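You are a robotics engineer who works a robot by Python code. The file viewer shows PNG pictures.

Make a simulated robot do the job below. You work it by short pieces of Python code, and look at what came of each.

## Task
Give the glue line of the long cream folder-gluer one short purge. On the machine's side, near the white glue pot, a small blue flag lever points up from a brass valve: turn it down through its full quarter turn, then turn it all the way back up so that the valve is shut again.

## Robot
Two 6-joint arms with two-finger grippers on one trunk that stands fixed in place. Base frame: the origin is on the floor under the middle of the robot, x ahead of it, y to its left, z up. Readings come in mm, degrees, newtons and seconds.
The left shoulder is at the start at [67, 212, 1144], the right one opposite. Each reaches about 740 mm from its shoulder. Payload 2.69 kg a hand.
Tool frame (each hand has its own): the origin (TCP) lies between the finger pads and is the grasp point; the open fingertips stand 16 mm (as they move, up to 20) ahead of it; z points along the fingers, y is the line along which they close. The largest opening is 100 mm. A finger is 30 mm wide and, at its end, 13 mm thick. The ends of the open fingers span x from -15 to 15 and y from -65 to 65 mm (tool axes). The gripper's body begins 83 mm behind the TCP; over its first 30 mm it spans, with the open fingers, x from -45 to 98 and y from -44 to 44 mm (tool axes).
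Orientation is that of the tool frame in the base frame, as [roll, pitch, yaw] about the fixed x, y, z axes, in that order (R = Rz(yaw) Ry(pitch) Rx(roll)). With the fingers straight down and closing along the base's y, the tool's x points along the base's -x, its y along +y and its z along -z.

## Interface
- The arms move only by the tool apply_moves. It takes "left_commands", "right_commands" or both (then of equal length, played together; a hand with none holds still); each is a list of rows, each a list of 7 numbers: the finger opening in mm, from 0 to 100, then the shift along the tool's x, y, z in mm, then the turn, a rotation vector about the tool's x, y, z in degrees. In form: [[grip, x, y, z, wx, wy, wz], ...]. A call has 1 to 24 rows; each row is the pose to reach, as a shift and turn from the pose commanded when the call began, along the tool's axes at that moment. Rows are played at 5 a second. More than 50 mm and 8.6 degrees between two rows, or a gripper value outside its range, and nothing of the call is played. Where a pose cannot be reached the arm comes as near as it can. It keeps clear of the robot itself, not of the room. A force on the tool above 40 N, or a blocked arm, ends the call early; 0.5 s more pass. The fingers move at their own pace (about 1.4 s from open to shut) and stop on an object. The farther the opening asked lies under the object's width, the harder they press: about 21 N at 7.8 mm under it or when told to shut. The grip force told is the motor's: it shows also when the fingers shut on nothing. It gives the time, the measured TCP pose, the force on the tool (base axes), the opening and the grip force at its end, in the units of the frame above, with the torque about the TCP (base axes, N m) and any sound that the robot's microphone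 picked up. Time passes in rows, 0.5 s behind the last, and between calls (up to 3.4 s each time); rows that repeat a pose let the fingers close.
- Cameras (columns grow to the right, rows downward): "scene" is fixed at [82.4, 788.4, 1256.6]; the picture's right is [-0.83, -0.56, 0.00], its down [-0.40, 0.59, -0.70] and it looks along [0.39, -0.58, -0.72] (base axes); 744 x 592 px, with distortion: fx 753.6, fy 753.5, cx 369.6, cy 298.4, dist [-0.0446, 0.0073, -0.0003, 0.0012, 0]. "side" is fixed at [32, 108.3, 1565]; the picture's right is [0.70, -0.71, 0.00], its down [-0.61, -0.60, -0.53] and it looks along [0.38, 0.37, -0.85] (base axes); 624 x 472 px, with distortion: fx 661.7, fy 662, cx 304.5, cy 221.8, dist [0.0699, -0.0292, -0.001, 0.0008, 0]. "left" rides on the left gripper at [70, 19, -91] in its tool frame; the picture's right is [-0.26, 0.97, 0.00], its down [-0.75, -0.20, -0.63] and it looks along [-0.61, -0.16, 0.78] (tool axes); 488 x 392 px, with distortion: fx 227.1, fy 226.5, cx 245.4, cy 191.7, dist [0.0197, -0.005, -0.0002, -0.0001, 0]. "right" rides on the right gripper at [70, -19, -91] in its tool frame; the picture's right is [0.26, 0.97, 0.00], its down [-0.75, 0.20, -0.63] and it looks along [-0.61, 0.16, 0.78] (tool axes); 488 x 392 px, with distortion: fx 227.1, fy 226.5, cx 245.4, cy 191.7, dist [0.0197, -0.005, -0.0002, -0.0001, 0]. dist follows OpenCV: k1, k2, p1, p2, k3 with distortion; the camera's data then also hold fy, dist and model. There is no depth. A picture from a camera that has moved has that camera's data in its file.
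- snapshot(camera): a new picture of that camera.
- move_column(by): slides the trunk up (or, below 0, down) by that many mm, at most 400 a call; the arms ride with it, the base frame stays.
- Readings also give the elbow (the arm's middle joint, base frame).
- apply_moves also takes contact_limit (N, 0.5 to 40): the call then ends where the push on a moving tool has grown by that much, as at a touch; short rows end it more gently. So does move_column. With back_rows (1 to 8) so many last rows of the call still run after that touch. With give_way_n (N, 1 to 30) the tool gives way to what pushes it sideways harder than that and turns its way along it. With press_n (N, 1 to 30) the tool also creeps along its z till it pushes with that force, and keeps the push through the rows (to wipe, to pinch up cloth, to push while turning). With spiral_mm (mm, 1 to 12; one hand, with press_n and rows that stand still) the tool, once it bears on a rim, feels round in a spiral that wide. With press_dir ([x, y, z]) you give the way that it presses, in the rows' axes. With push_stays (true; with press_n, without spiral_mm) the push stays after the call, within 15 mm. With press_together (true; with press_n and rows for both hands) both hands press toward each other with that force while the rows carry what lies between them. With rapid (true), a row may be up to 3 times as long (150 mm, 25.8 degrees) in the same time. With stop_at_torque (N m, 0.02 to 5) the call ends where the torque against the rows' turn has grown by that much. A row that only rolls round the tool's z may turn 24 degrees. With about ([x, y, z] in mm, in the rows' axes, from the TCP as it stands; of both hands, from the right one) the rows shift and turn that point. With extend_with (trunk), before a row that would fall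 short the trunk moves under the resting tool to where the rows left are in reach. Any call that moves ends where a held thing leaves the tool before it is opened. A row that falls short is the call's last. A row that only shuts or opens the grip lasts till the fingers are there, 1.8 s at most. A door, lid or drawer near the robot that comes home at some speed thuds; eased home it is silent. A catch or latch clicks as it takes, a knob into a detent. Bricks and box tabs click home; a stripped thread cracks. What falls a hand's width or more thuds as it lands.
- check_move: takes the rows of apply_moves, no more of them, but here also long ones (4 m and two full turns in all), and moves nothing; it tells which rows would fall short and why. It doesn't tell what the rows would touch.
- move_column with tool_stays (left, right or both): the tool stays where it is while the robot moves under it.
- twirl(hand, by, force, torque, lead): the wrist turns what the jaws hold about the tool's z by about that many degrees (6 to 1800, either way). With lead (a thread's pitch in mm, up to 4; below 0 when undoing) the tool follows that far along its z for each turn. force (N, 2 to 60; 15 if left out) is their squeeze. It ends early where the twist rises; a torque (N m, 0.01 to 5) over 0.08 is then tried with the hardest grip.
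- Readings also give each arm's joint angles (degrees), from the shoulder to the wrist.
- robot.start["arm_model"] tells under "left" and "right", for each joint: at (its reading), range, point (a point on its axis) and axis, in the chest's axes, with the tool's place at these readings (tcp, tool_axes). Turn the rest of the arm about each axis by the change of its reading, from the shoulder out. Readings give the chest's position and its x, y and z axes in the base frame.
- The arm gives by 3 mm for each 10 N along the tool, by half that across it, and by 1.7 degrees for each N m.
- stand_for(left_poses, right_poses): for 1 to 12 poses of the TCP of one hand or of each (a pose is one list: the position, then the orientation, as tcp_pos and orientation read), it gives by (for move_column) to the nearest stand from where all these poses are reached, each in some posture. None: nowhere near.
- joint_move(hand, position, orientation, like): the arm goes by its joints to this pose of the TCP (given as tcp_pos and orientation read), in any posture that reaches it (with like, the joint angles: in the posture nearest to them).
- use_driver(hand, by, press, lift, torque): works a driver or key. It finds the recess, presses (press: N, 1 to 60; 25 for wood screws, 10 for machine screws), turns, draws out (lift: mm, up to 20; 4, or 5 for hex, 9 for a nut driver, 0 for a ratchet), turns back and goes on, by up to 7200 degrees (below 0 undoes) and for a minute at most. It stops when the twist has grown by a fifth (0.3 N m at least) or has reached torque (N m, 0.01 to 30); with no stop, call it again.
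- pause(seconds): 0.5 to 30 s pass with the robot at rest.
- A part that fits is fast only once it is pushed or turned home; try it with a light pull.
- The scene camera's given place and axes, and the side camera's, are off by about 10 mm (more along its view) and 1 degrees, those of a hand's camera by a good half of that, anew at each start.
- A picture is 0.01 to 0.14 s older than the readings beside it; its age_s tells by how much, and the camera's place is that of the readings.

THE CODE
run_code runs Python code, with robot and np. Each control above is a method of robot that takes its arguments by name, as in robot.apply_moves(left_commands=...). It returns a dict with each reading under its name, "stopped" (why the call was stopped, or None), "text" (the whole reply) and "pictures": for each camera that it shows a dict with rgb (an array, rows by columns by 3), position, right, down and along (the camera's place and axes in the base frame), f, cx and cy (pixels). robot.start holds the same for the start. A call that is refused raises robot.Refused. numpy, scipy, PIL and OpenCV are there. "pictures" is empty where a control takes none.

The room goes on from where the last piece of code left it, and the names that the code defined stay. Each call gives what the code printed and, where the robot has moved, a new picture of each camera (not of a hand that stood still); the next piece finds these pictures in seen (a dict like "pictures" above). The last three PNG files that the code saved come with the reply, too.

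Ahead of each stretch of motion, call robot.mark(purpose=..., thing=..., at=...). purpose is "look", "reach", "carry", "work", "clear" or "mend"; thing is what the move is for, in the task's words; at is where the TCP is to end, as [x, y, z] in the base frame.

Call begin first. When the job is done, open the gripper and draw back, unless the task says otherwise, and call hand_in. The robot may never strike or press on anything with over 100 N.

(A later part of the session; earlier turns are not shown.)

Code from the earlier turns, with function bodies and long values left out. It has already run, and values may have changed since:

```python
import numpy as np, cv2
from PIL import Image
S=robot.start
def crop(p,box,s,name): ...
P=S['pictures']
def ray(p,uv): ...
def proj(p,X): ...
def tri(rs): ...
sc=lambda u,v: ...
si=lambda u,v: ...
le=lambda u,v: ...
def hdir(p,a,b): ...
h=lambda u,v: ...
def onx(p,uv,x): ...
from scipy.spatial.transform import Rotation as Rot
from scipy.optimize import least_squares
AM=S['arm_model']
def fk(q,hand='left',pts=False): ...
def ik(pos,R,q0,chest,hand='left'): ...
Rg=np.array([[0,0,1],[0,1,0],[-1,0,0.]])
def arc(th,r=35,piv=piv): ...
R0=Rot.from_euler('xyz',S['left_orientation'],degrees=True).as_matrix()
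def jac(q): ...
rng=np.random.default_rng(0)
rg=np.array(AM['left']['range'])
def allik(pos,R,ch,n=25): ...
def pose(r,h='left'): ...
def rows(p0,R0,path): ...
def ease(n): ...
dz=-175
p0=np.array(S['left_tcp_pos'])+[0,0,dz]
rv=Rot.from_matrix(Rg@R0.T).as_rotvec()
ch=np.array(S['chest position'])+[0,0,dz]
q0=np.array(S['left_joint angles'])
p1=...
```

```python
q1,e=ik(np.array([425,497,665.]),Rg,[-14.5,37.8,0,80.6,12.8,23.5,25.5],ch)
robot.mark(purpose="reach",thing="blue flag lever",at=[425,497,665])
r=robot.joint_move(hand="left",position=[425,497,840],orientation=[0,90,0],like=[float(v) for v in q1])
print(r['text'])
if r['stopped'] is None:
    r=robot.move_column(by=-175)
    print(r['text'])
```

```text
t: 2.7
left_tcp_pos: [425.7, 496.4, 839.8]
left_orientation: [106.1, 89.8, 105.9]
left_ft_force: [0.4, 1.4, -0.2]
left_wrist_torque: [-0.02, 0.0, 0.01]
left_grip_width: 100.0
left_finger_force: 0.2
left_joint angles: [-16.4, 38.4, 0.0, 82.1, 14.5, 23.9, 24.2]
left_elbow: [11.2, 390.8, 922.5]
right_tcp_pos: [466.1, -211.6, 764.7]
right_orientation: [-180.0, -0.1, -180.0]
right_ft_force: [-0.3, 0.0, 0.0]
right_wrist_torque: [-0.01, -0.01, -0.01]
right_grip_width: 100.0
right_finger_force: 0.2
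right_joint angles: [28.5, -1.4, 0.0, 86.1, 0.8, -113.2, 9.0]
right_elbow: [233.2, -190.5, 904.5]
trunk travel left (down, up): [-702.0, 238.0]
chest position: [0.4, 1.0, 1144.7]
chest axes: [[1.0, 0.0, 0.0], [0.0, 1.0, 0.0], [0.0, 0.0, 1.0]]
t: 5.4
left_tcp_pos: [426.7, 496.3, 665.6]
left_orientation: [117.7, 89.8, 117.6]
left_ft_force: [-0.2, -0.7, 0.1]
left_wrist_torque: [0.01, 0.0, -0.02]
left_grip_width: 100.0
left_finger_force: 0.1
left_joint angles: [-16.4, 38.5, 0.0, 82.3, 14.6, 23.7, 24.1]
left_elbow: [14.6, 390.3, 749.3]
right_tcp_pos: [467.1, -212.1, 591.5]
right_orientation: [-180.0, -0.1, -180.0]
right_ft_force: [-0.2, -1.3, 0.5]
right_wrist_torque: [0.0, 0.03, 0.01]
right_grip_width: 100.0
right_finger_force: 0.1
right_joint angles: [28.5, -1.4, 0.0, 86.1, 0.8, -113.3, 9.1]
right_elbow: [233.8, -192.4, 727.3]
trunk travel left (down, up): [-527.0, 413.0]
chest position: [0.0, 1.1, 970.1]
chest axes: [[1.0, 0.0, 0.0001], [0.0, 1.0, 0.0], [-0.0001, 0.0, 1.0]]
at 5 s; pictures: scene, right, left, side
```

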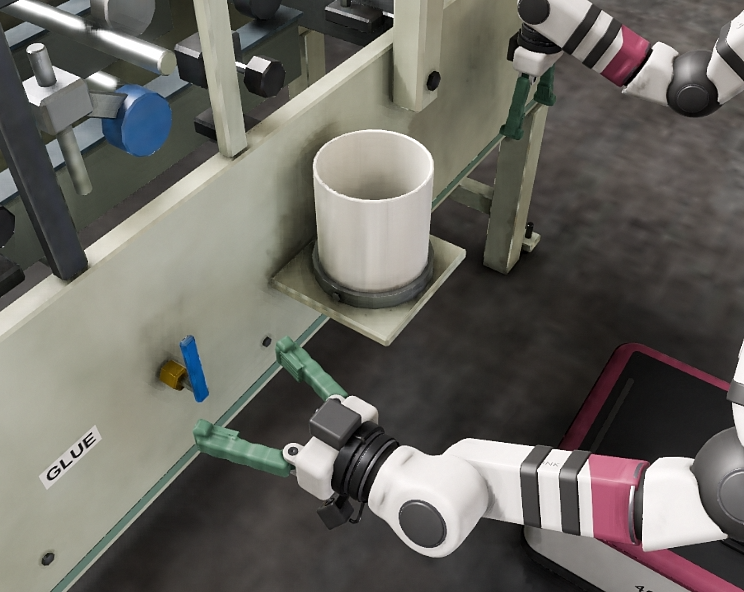

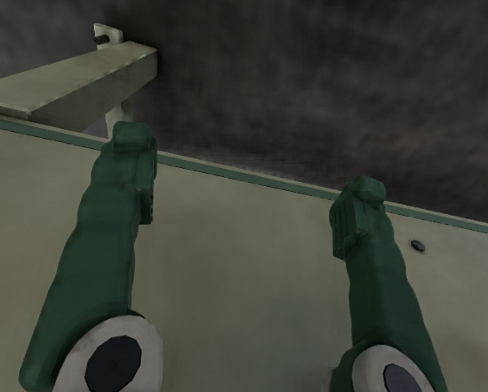

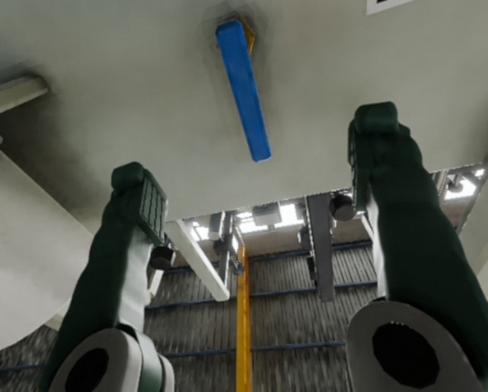

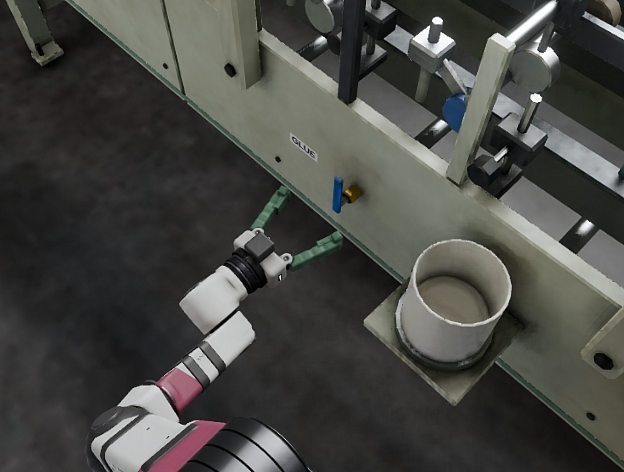

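```python
Q=dict(seen)
print({a:b for a,b in Q['left'].items() if a!='rgb'})
crop(Q['left'],(180,0,310,175),6,'a.png')
crop(Q['scene'],(140,320,340,480),6,'b.png')
crop(Q['side'],(240,160,380,280),8,'c.png')
```

```text
{'position': array([334.8, 517.3, 595.3]), 'right': array([0. , 1. , 0.3]), 'down': array([-0.6, -0.2,  0.8]), 'along': array([ 0.8, -0.2,  0.6]), 'f': 227.1, 'cx': 245.4, 'cy': 191.7, 'fy': 226.5, 'dist': array([ 0., -0., -0., -0.,  0.]), 'model': 'radial', 'age_s': 0.117}
at 5 s; pictures: a.png, b.png, c.png
```

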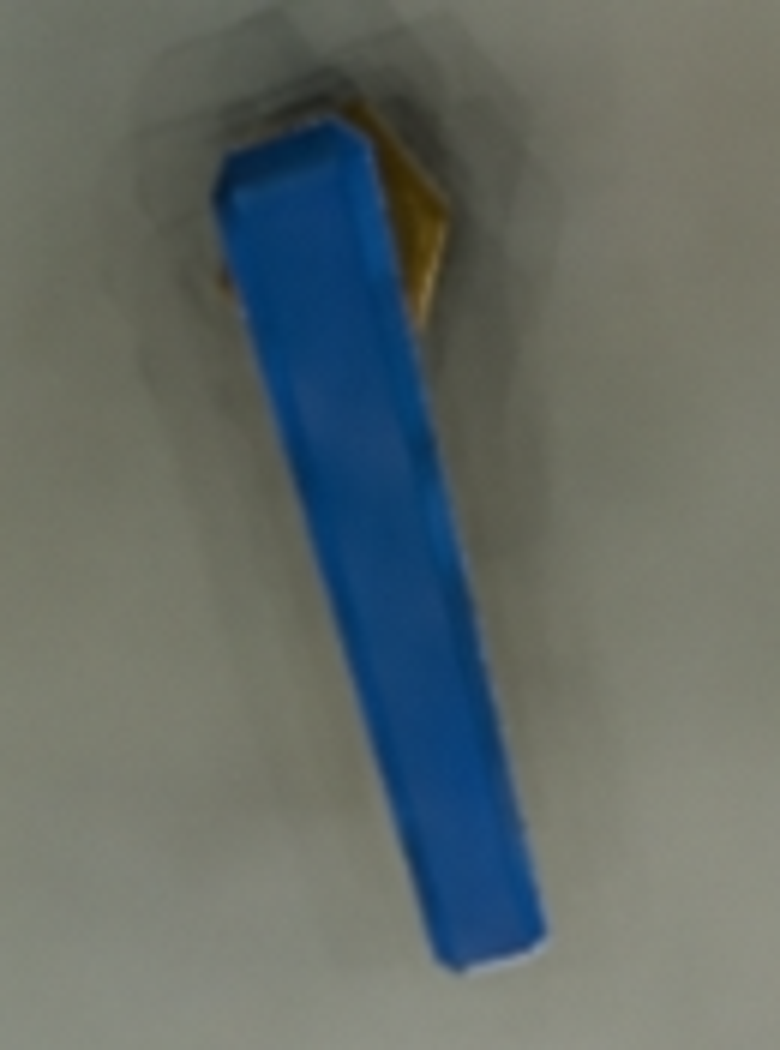

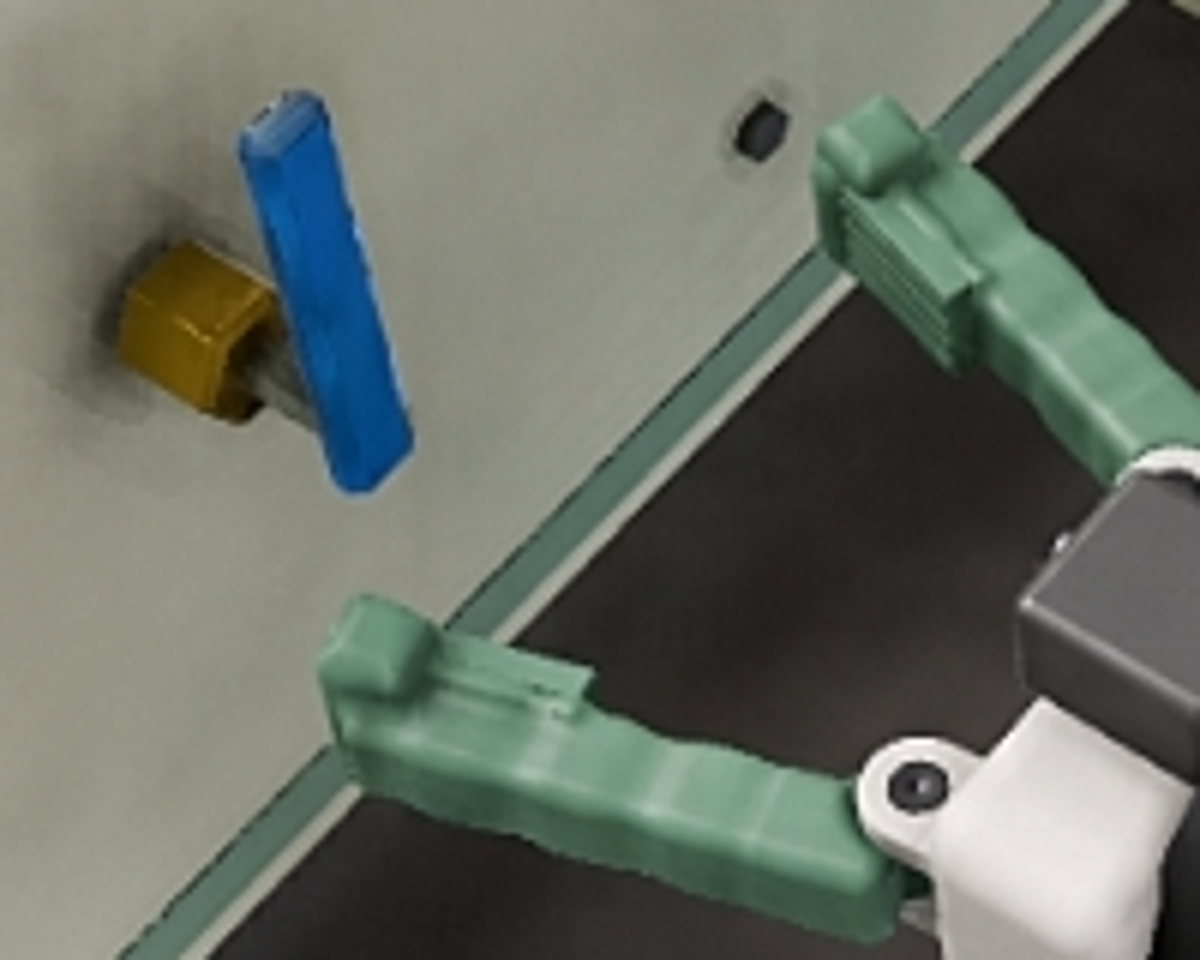

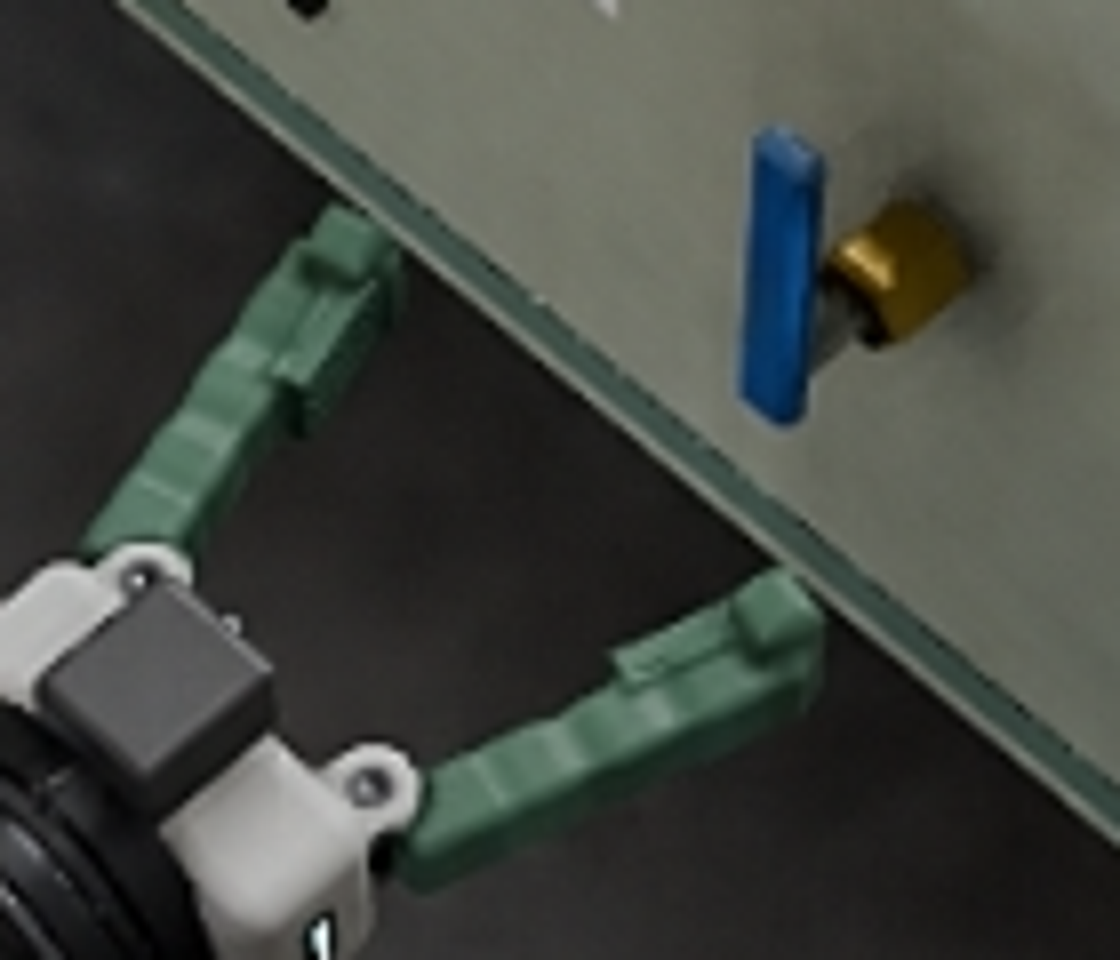

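```python
np.set_printoptions(suppress=True,precision=2,linewidth=160)
s2=lambda u,v:(140+u/6-.5,320+v/6-.5)
i2=lambda u,v:(240+u/8-.5,160+v/8-.5)
l2=lambda u,v:(180+u/6-.5,v/6-.5)
pT,RT=pose(r)
for n,a,b in [('lugR',(872,133),(775,600)),('lugL',(375,635),(345,235)),('pinL',(918,787),(140,578)),('padR',(975,290),(612,657)),('padL',(592,668),(292,385))]:
    X,e=tri([ray(Q['scene'],s2(*a)),ray(Q['side'],i2(*b))]);print(n,X,e,RT.T@(X-pT))
cams={'scene':(P['scene'],'scene'),'side':(P['side'],'side'),'l0':(P['left'],'left'),'l1':(Q['left'],'left')}
def adj(p,d):
    B=np.stack([p['right'],p['down'],p['along']],1);B2=B@Rot.from_rotvec(d[3:],degrees=True).as_matrix()
    o=dict(p);o['position']=p['position']+B@d[:3];o['right'],o['down'],o['along']=B2.T;return o
obs={
 'topfront':{'scene':sc(455,205),'side':si(325,250),'l0':le(450,605),'l1':l2(493,955)},
 'botfront':{'scene':sc(578,708),'side':si(300,615),'l0':le(310,182),'l1':l2(290,178)},
 'hexfront':{'scene':sc(385,540),'side':si(440,455),'l1':l2(335,218)},
 'bolt':{'scene':(266.5,341.5),'l0':(235,169.5)},
 'bolt2':{'scene':(47.5,558.5),'side':(278,159.5)},
 'shelf1':{'scene':h(775,683),'side':h(729,641),'l0':h(385,243)},
 'shelf2':{'scene':h(931,501),'side':h(909,803),'l0':h(202,292)},
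 'knob':{'scene':(265,77),'side':(482,172),'l0':(183,332)},
}
names=list(obs)
X0=np.array([tri([ray(cams[c][0],uv) for c,uv in obs[n].items()])[0] for n in names])
lugobs=[(-1,'scene',s2(872,133)),(-1,'side',i2(775,600)),(1,'scene',s2(375,635)),(1,'side',i2(345,235))]
def res(x):
    D={'scene':x[:6],'side':x[6:12],'left':x[12:18]};lug=x[18:21];X=x[21:].reshape(-1,3);out=[]
    for k,sg in(('scene',1),('side',1),('left',.5)):out+=list(D[k]/(sg*np.array([6,6,10,.7,.7,.7])))
    C={c:adj(p,D[k]) for c,(p,k) in cams.items()}
    for n,Xi in zip(names,X):
        w=.7 if 'front' in n else 1.5
        for c,uv in obs[n].items():out+=list((proj(C[c],Xi)[0]-uv)/w)
    for sg,c,uv in lugobs:out+=list((proj(C[c],pT+RT@(lug*[1,sg,1]))[0]-uv)/.7)
    out+=list((lug-[-15,57,9])/[1,2,2])
    return np.array(out)
f=least_squares(res,np.r_[np.zeros(18),-15,57,9,X0.ravel()])
print(f.cost,f.x[:18].reshape(3,6),f.x[18:21])
cov=np.linalg.inv(f.jac.T@f.jac);sd=np.sqrt(np.diag(cov))
for n,X,s in zip(names,f.x[21:].reshape(-1,3),sd[21:].reshape(-1,3)):print(n,X,s)
D={'scene':f.x[:6],'side':f.x[6:12],'left':f.x[12:18]}
C={c:adj(p,D[k]) for c,(p,k) in cams.items()}
print('hexback',tri([ray(C['scene'],sc(240,455)),ray(C['side'],si(560,365))]))
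xf=f.x[21]
print('width',[onx(C['l1'],l2(*a),xf+2) for a in[(215,200),(375,160),(435,960),(548,930)]])
```

```text
lugR [428.05 432.36 697.46] [4.2, 4.2] [-32.06 -63.83   1.41]
lugL [429.73 551.14 695.66] [5.0, 5.0] [-29.89  54.94   2.89]
pinL [347.73 524.56 692.15] [5.2, 5.2] [-26.33  28.2  -79.06]
padR [397.27 446.83 694.09] [5.6, 5.6] [-28.59 -49.43 -29.39]
padL [400.11 535.56 691.77] [4.2, 4.2] [-26.   39.3 -26.7]
12.785350661066945 [[-4.68 -0.89  6.6  -0.78 -0.33  0.07]
 [-1.18  2.15 -3.72 -0.25 -0.08 -0.2 ]
 [-3.03  3.63  3.76 -0.54 -0.32 -0.25]] [-15.02  59.91   6.78]
topfront [498.56 498.92 697.87] [1.08 0.79 1.63]
botfront [499.12 499.17 607.61] [1.63 0.79 1.61]
hexfront [530.12 499.68 614.36] [1.75 0.83 1.59]
bolt [550.58 349.43 517.59] [ 8.27  6.69 12.82]
bolt2 [556.05 700.95 510.08] [4.33 2.3  6.38]
shelf1 [382.46 327.25 607.57] [2.35 2.15 3.84]
shelf2 [381.55 150.83 610.36] [2.63 3.3  4.06]
knob [548.04 297.36 869.08] [2.71 2.26 2.5 ]
hexback (array([553.88, 498.6 , 613.83]), [0.5, 0.5])
width [array([500.56, 490.99, 607.51]), array([500.56, 507.16, 608.55]), array([500.56, 490.9 , 697.81]), array([500.56, 507.14, 697.13])]
at 5 s; pictures: none, as the robot has not moved
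```

```python
piv=np.array([501.,499,615])
qn=np.array(r['left_joint angles']);chn=np.array(r['chest position'])
print(fk(qn)[0]+chn,pT)
np.set_printoptions(suppress=True,precision=1,linewidth=160)
for d in (0,-15,-30,-45):
  for rr in (35,50):
    c=chn+[0,0,d];q=qn;sm=1e9
    for s in np.linspace(0,1,5):
        q,e=ik(pT+[0,0,d]+(arc(0,rr,piv)[0]-pT-[0,0,d])*s,Rg,q,c);sm=min(sm,jac(q))
    qg=q;txt=f'{d} r{rr} {qg} s{sm:.0f}'
    for sg in(-1,1):
        q=qg;em=0;sm=1e9
        for th in range(5,96,15):
            q,e=ik(*arc(sg*th,rr,piv),q,c);em=max(e,em);sm=min(sm,jac(q))
        txt+=f' | {q} e{em:.1f} s{sm:.0f}'
    print(txt)
for sg in(-1,1):
    path=[(50,*arc(0,50,piv))]+[(50,*arc(sg*t,50,piv)) for t in range(8,97,8)]
    print(sg,robot.check_move(left_commands=rows(pT,RT,path))['text'])
```

```text
[425.04 497.94 666.34] [426.7 496.3 665.6]
0 r35 [ 1.3 33.9  0.  59.5 -0.8 29.2 34.6] s34 | [ 20.8  33.3   0.   10.4  -6.5  59.5 130.7] e0.9 s0 | [  2.6  27.3   0.   55.5  -0.9  32.  -67. ] e0.0 s45
0 r50 [-0.4 35.3  0.  64.8  0.3 25.5 35.1] s34 | [ 20.7  34.4   0.   10.4  -6.7  58.3 131.8] e8.3 s0 | [  1.4  25.6   0.   59.2  -0.4  29.4 -69.1] e0.0 s41
-15 r35 [-0.4 35.3  0.  64.8  0.3 25.5 35.1] s34 | [ 11.7  34.7   0.   31.7  -4.8  47.2 132.7] e0.0 s26 | [  0.6  28.4   0.   61.5  -0.3  27.8 -66.4] e0.0 s41
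-15 r50 [-1.8 36.9  0.  69.7  1.6 22.1 35.4] s34 | [ 21.2  35.5   0.   10.2  -7.5  59.6 133.2] e1.1 s0 | [ -0.4  26.6   0.   65.    0.2  25.4 -68.5] e0.0 s34
-30 r35 [-1.8 36.9  0.  69.7  1.6 22.1 35.4] s34 | [  7.9  36.1   0.   41.5  -3.9  41.2 133.9] e0.0 s36 | [ -1.   29.6   0.   67.    0.5  24.  -65.9] e0.0 s36
-30 r50 [-3.1 38.5  0.  74.2  3.5 18.7 35.2] s31 | [ 12.3  37.    0.   30.7  -5.6  47.8 135.3] e0.0 s25 | [ -1.9  27.7   0.   70.3   0.9  21.6 -68.2] e0.0 s27
-45 r35 [-3.1 38.5  0.  74.2  3.5 18.7 35.2] s31 | [  5.1  37.5   0.   48.8  -3.   36.5 134.9] e0.0 s34 | [ -2.4  30.9   0.   72.    1.6  20.3 -65.7] e0.0 s29
-45 r50 [-4.3 40.3  0.  78.7  6.3 15.3 34.2] s25 | [  8.4  38.5   0.   40.4  -4.5  41.8 136.7] e0.0 s28 | [ -3.2  28.9   0.   75.1   2.1  18.  -68.1] e0.0 s17
-1 left hand would fall short: row 12, 13 (row 12: the arm is stretched; short by 9.0 mm and 8.0 degrees; the last pose is in reach with the trunk moved by -100.0 mm; with extend_with the robot looks for a place from which the rows are in reach)
1 every row is in reach
at 5 s; pictures: scene, side
```

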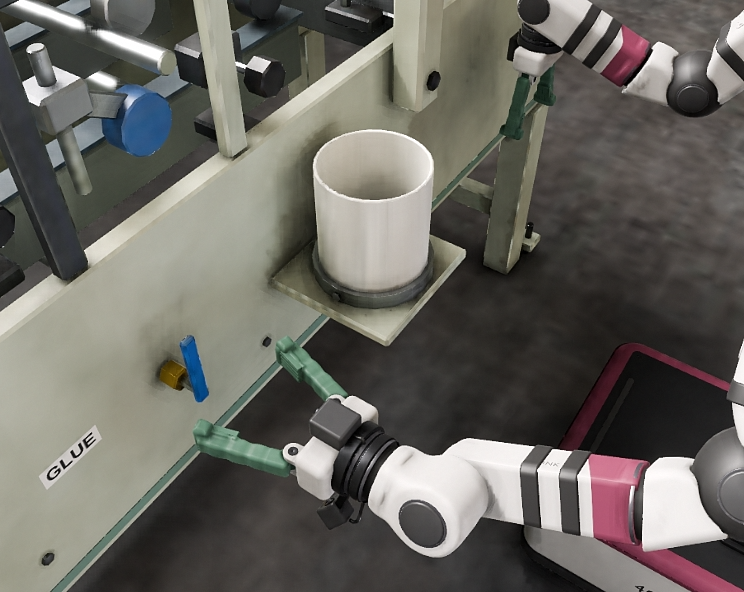

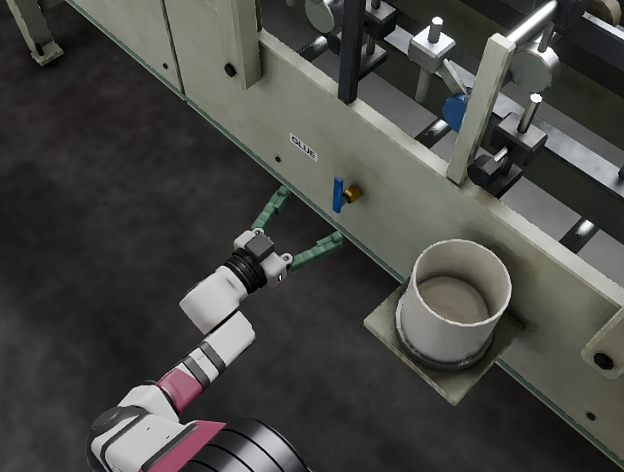

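```python
rr=37
pg=arc(0,rr,piv)[0]
robot.mark(purpose="reach",thing="blue flag lever",at=[float(v) for v in pg])
r=robot.move_column(by=-25)
pT,RT=pose(r);print(pT)
path=[(max(34,100-66*(i+1)/5),pT+(pg-pT)*np.array([s,min(1,1.4*s),min(1,1.4*s)]),Rg) for i,s in enumerate(ease(7))]
r=robot.apply_moves(left_commands=rows(pT,RT,path))
print(r['text'])
crop(r['pictures']['scene'],(140,310,290,430),7,'b.png')
crop(r['pictures']['side'],(280,150,380,250),9,'c.png')
crop(r['pictures']['left'],(140,0,380,240),4,'a.png')
```

```text
[424.8 497.1 640.6]
t: 8.1
left_tcp_pos: [501.7, 499.1, 651.5]
left_orientation: [29.1, 89.7, 29.1]
left_ft_force: [0.6, 1.1, -0.2]
left_wrist_torque: [-0.03, 0.0, 0.0]
left_grip_width: 33.9
left_finger_force: 0.1
left_joint angles: [-1.2, 36.6, 0.0, 67.5, 0.9, 23.8, 35.7]
left_elbow: [89.8, 384.4, 714.5]
right_tcp_pos: [466.4, -212.2, 564.9]
right_orientation: [-180.0, -0.1, -180.0]
right_ft_force: [-0.3, -0.4, -0.6]
right_wrist_torque: [-0.01, 0.0, 0.02]
right_grip_width: 100.0
right_finger_force: 0.0
right_joint angles: [28.4, -1.4, 0.0, 85.8, 0.7, -112.9, 9.0]
right_elbow: [232.8, -193.7, 704.9]
left joints allow a turn about the tool's z of: [210.0, -130.0]
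trunk travel left (down, up): [-502.0, 438.0]
chest position: [-0.4, 0.6, 945.5]
chest axes: [[1.0, 0.0, 0.0], [0.0, 1.0, -0.0001], [0.0, 0.0001, 1.0]]
Traceback (most recent call last):
  File "code12", line 10, in <module>
    crop(r['pictures']['scene'],(140,310,290,430),7,'b.png')
         ~~~~~~~~~~~~~^^^^^^^^^
KeyError: 'scene'
at 8 s; pictures: scene, right, left, side
```

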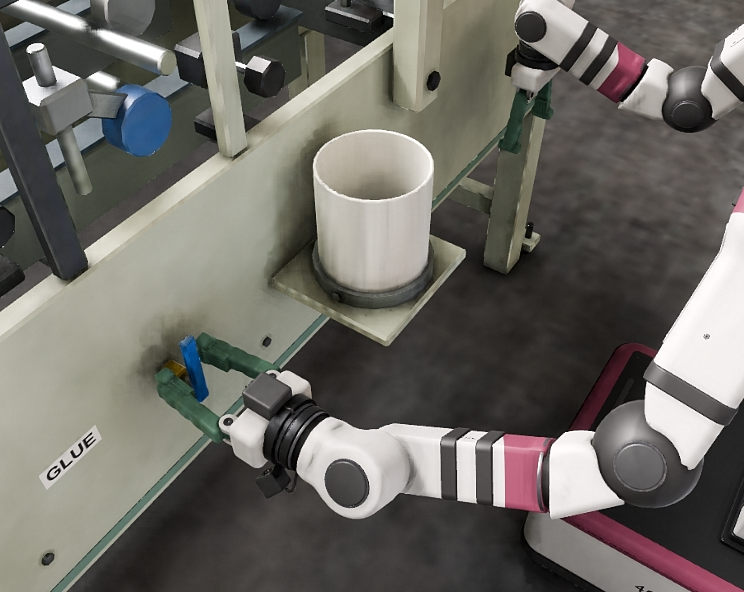

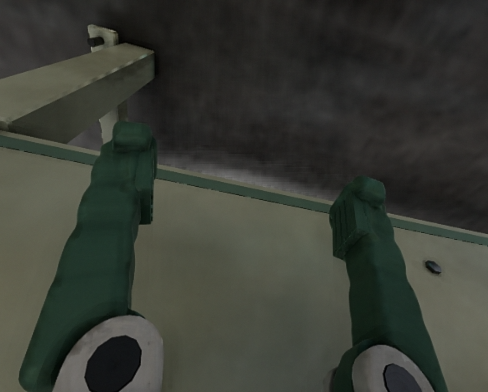

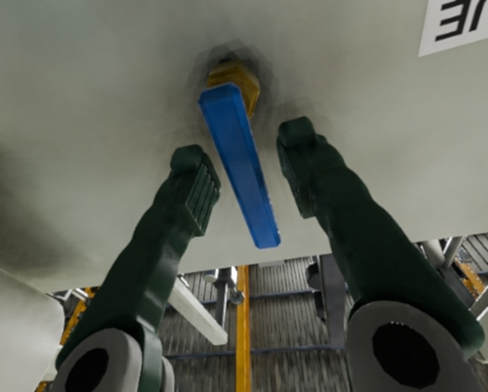

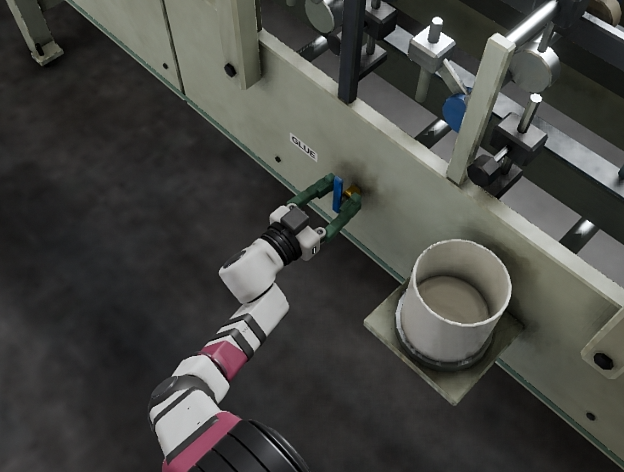

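```python
G=dict(seen)
np.set_printoptions(suppress=True,precision=2,linewidth=160)
crop(G['scene'],(140,310,290,430),7,'b.png')
crop(G['side'],(280,150,380,250),9,'c.png')
crop(G['left'],(150,40,340,260),5,'a.png')
Cl=adj(G['left'],D['left'])
print((proj(Cl,f.x[21:30].reshape(3,3))+.5-[150,40])*5)
```

```text
[[ 598.77 1022.  ]
 [ 358.84  268.9 ]
 [ 415.05  240.1 ]]
at 8 s; pictures: b.png, c.png, a.png
```

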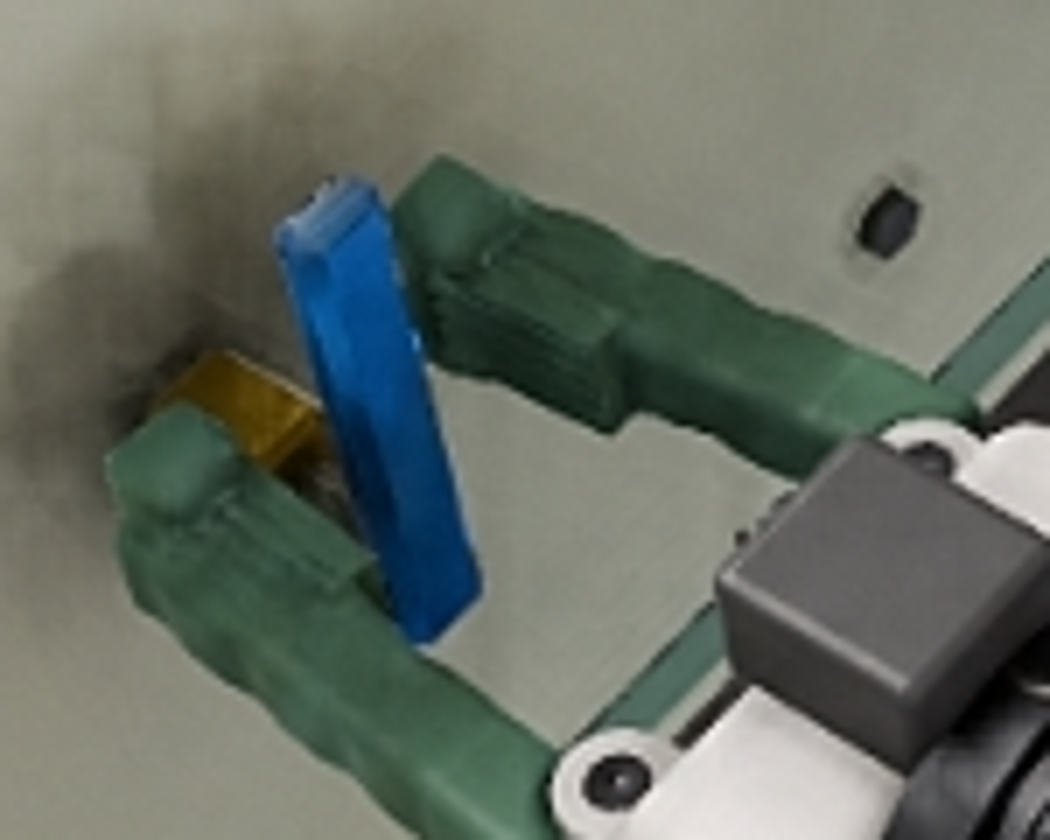

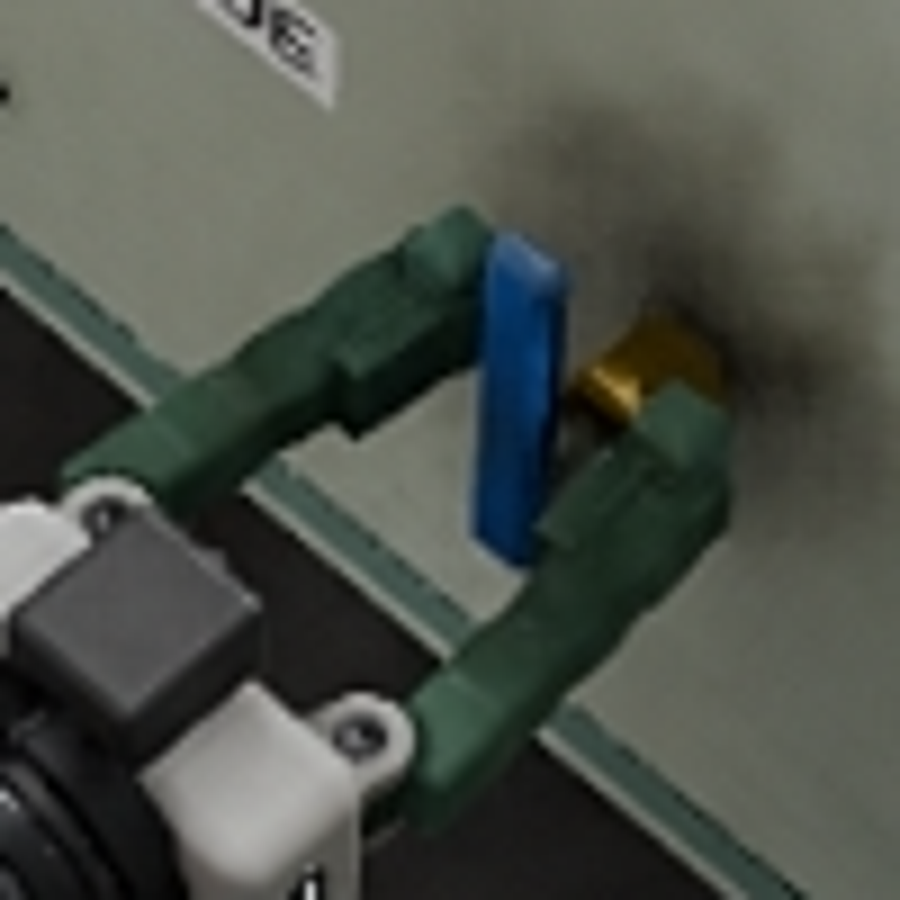

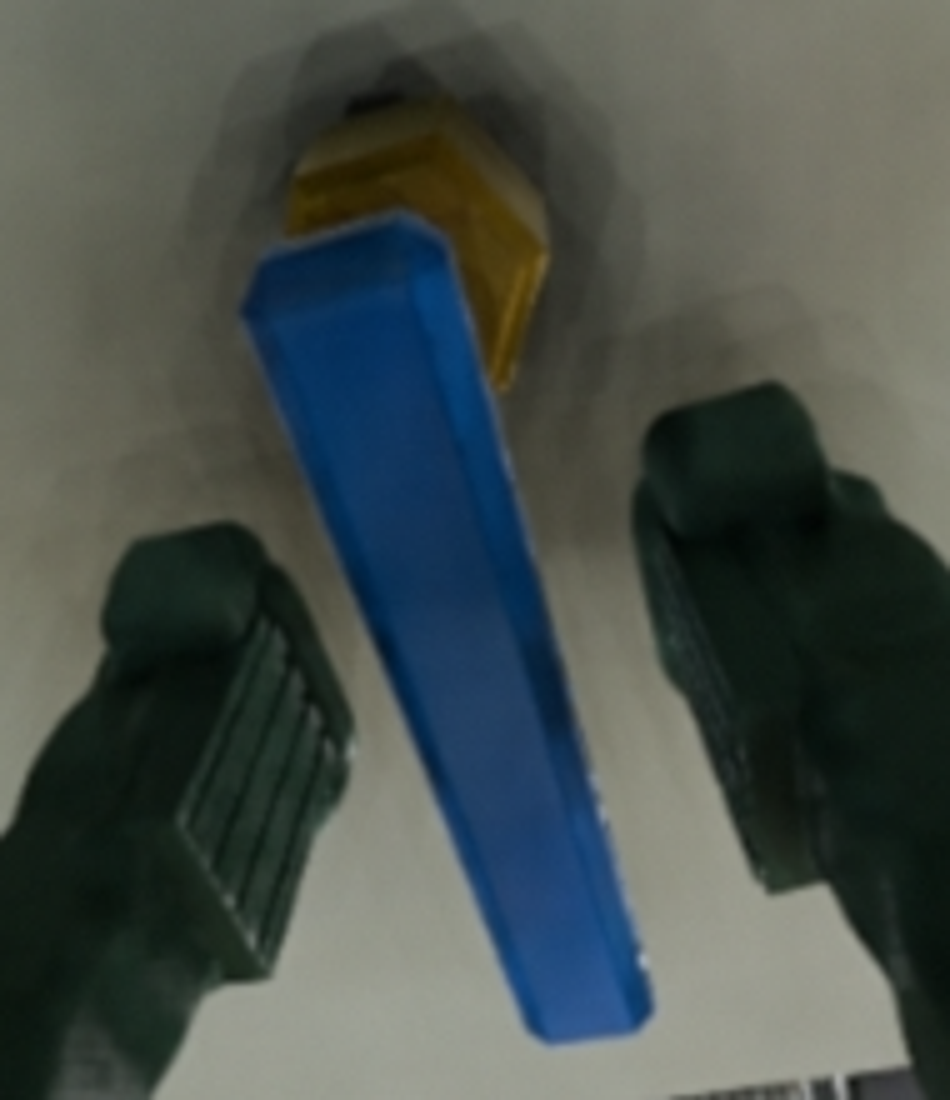

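```python
l3=lambda u,v:(150+u/5-.5,40+v/5-.5)
s3=lambda u,v:(140+u/7-.5,310+v/7-.5)
i3=lambda u,v:(280+u/9-.5,150+v/9-.5)
cams['l2']=(G['left'],'left')
obs['topfront']['l2']=l3(590,1030);obs['botfront']['l2']=l3(340,303);obs['hexfront']['l2']=l3(405,285)
pA,RA=np.array([426.7,496.3,665.6]),Rot.from_euler('xyz',[117.7,89.8,117.6],degrees=True).as_matrix()
pB,RB=pose(r)
lug2=[(-1,'scene',s3(452,205)),(-1,'side',i3(680,422)),(1,'scene',s3(172,452)),(1,'side',i3(450,243))]
def res2(x):
    D={'scene':x[:6],'side':x[6:12],'left':x[12:18]};lug=x[18:21];lb=x[21:24];X=x[24:].reshape(-1,3);out=[]
    for k,sg in(('scene',1),('side',1),('left',.5)):out+=list(D[k]/(sg*np.array([6,6,10,.7,.7,.7])))
    C={c:adj(p,D[k]) for c,(p,k) in cams.items()}
    for n,Xi in zip(names,X):
        w=.8 if 'front' in n else 1.5
        for c,uv in obs[n].items():out+=list((proj(C[c],Xi)[0]-uv)/(w*(1.5 if c=='l2' else 1)))
    for sg,c,uv in lugobs:out+=list((proj(C[c],pA+RA@(lug*[1,sg,1]))[0]-uv)/.7)
    for sg,c,uv in lug2:out+=list((proj(C[c],pB+RB@(lb*[1,sg,1]))[0]-uv)/.7)
    out+=list((lug-[-15,57,9])/[1,2,2])+list((lb-[-15,24,12])/[1,3,3])
    return np.array(out)
f2=least_squares(res2,np.r_[f.x[:21],-15,24,12,f.x[21:]])
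print(f2.cost,f2.x[:18].reshape(3,6),f2.x[18:24])
sd=np.sqrt(np.diag(np.linalg.inv(f2.jac.T@f2.jac)))
for n,X,s in list(zip(names,f2.x[24:].reshape(-1,3),sd[24:].reshape(-1,3)))[:3]:print(n,X,s)
D={'scene':f2.x[:6],'side':f2.x[6:12],'left':f2.x[12:18]}
Cl=adj(G['left'],D['left'])
for a in[(178,822),(265,978)]+[(768,892)]:
    o,d=ray(Cl,l3(*a));o=RB.T@(o-pB);d=RB.T@d
    print([o+d*(x-o[0])/d[0] for x in(10,-10)])
```

```text
25.565591286580858 [[-6.52  1.33 12.15 -0.63 -0.29 -0.12]
 [ 0.36  1.56  1.73 -0.27 -0.17 -0.39]
 [-1.95  0.54  7.7  -1.01 -0.38 -0.56]] [-15.08  59.52   6.77 -14.71  28.06  11.52]
topfront [499.1  499.19 696.6 ] [0.9  0.67 1.32]
botfront [498.14 499.23 608.83] [1.34 0.66 1.36]
hexfront [527.95 499.7  616.28] [1.44 0.68 1.33]
[array([ 10.  , -24.4 , -16.31]), array([-10.  , -39.29,   8.37])]
[array([ 10.  , -13.64, -34.7 ]), array([-10.  , -24.63, -16.69])]
[array([ 10. ,  20.3, -34.4]), array([-10.  ,  21.61, -16.28])]
at 8 s; pictures: none, as the robot has not moved
```

```python
def brief(r):
    p,R=pose(r);ang=np.degrees(np.arctan2(R[2,1],R[1,1]))
    F=np.array(r['left_ft_force']);T=np.array(r['left_wrist_torque'])
    Tp=T+np.cross((p-piv)/1000,F)
    print('t',r['t'],'stopped',r['stopped'],'p',p,'ang',round(ang,1),'F',F,'T',T,'Tpiv',round(Tp[0],2),'w',r['left_grip_width'],r['left_finger_force'])
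    for l in r['text'].split('\n'):
        if not l.startswith(('t:','left_','right_','chest','trunk')):print('   ',l)
piv=np.array([501.7,499.2,616.])
robot.mark(purpose="reach",thing="blue flag lever",at=[501.7,499.1,651.5])
r=robot.apply_moves(left_commands=[[0,0,0,0,0,0,0]]);brief(r)
robot.mark(purpose="work",thing="blue flag lever",at=[501.7,534.7,616])
r=robot.apply_moves(left_commands=[[0,0,0,0,0,0,-a] for a in(.7,1.5,2.5,3.5,4.5,5.5)],about=[35.5,0,0],stop_at_torque=0.4);brief(r)
```

```text
t 9.2 stopped None p [502.1 499.4 651.6] ang 0.1 F [2.2 1.9 0. ] T [-0.04  0.07  0.05] Tpiv -0.11 w 9.5 20.9
    left joints allow a turn about the tool's z of: [210.0, -130.0]
t 10.2 stopped stopped in row 3 (left hand): the torque grew by the amount asked; the commanded pose is now the measured one p [502.2 499.5 651.6] ang -0.1 F [-0.5 -0.7  0.9] T [ 0.22 -0.01  0.04] Tpiv 0.25 w 9.5 20.7
    left joints allow a turn about the tool's z of: [210.0, -130.0]
    stopped in row 3 (left hand): the torque grew by the amount asked; the commanded pose is now the measured one
at 10 s; pictures: scene, left, side
```

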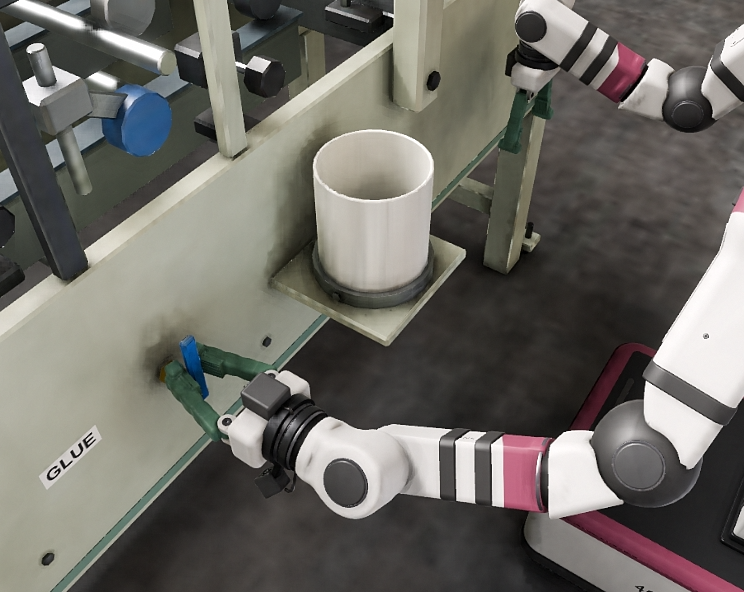

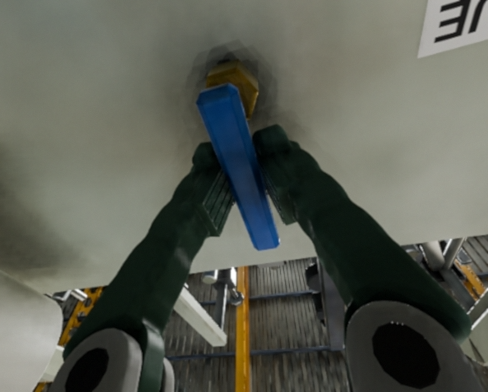

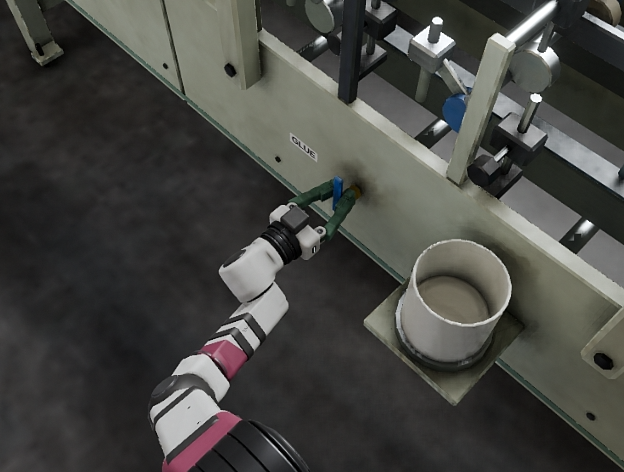

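```python
robot.mark(purpose="work",thing="blue flag lever",at=[501.7,463.7,616])
r=robot.apply_moves(left_commands=[[0,0,0,0,0,0,a] for a in(.7,1.5,2.5,3.5,5,6.5,8)],about=[35.5,0,0],stop_at_torque=0.7);brief(r)
```

```text
t 11.9 stopped None p [502.  496.4 651.8] ang 7.7 F [0.8 1.5 0.7] T [-0.09 -0.02  0.  ] Tpiv -0.15 w 9.2 21.1
    left joints allow a turn about the tool's z of: [200.0, -140.0]
at 12 s; pictures: scene, left, side
```

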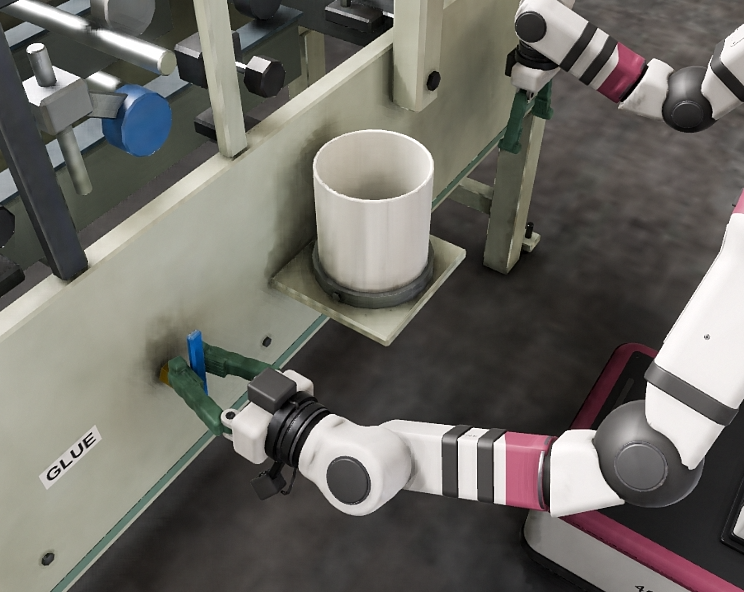

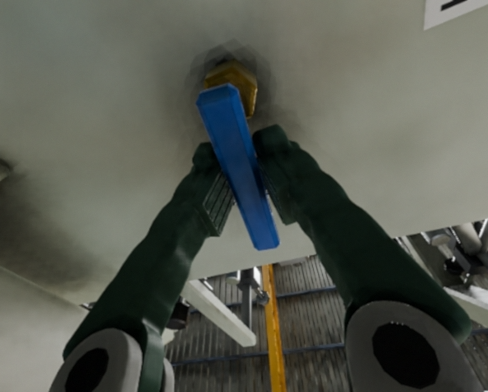

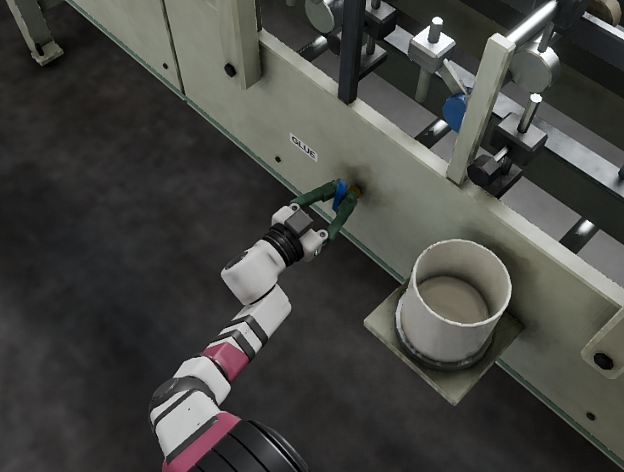

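```python
def angle(r):
    R=pose(r)[1];return np.degrees(np.arctan2(R[2,1],R[1,1]))
a0=8.
A=[13,20,28,36,44,52,60,68,75,81,85,87.5,89,90,91,92,93,94]
robot.mark(purpose="work",thing="blue flag lever",at=[501.7,463.7,616])
r=robot.apply_moves(left_commands=[[0,0,0,0,0,0,a-a0] for a in A],about=[35.5,0,0],stop_at_torque=0.5);brief(r)
rdown=r
DN={c:robot.snapshot(camera=c)['pictures'][c] for c in('scene','left')}
Image.fromarray(DN['scene']['rgb']).save('down_scene.png');Image.fromarray(DN['left']['rgb']).resize((976,784),Image.BICUBIC).save('down_left.png')
a1=angle(r);p,R=pose(r)
Tp=(np.array(r['left_wrist_torque'])+np.cross((p-piv)/1000,r['left_ft_force']))[0]
if r['stopped'] and 88.5<a1<94 and Tp<-0.2:
    robot.mark(purpose="work",thing="blue flag lever",at=[501.7,499.2,651.5])
    A=[86,79,71,63,55,47,39,31,23,16,10,5.5,2.8,1.2,0,-1,-2,-3,-4]
    r=robot.apply_moves(left_commands=[[0,0,0,0,0,0,a-a1] for a in A],about=[35.5,0,0],stop_at_torque=0.8);brief(r)
```

```text
t 16.1 stopped stopped in row 17 (left hand): the torque grew by the amount asked; the commanded pose is now the measured one p [502.2 467.6 620.4] ang 90.6 F [-1.   4.8  2.5] T [-0.47 -0.01  0.01] Tpiv -0.57 w 9.2 20.7
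    left joints allow a turn about the tool's z of: [110.0, -230.0]
    stopped in row 17 (left hand): the torque grew by the amount asked; the commanded pose is now the measured one
t 20.5 stopped None p [504.5 499.5 652.8] ang -2.5 F [ -0.6 -14.9  -4.2] T [ 0.66  0.05 -0.02] Tpiv 1.21 w 8.5 20.6
    left joints allow a turn about the tool's z of: [210.0, -130.0]
at 20 s; pictures: scene, left, side, down_scene.png, down_left.png
```

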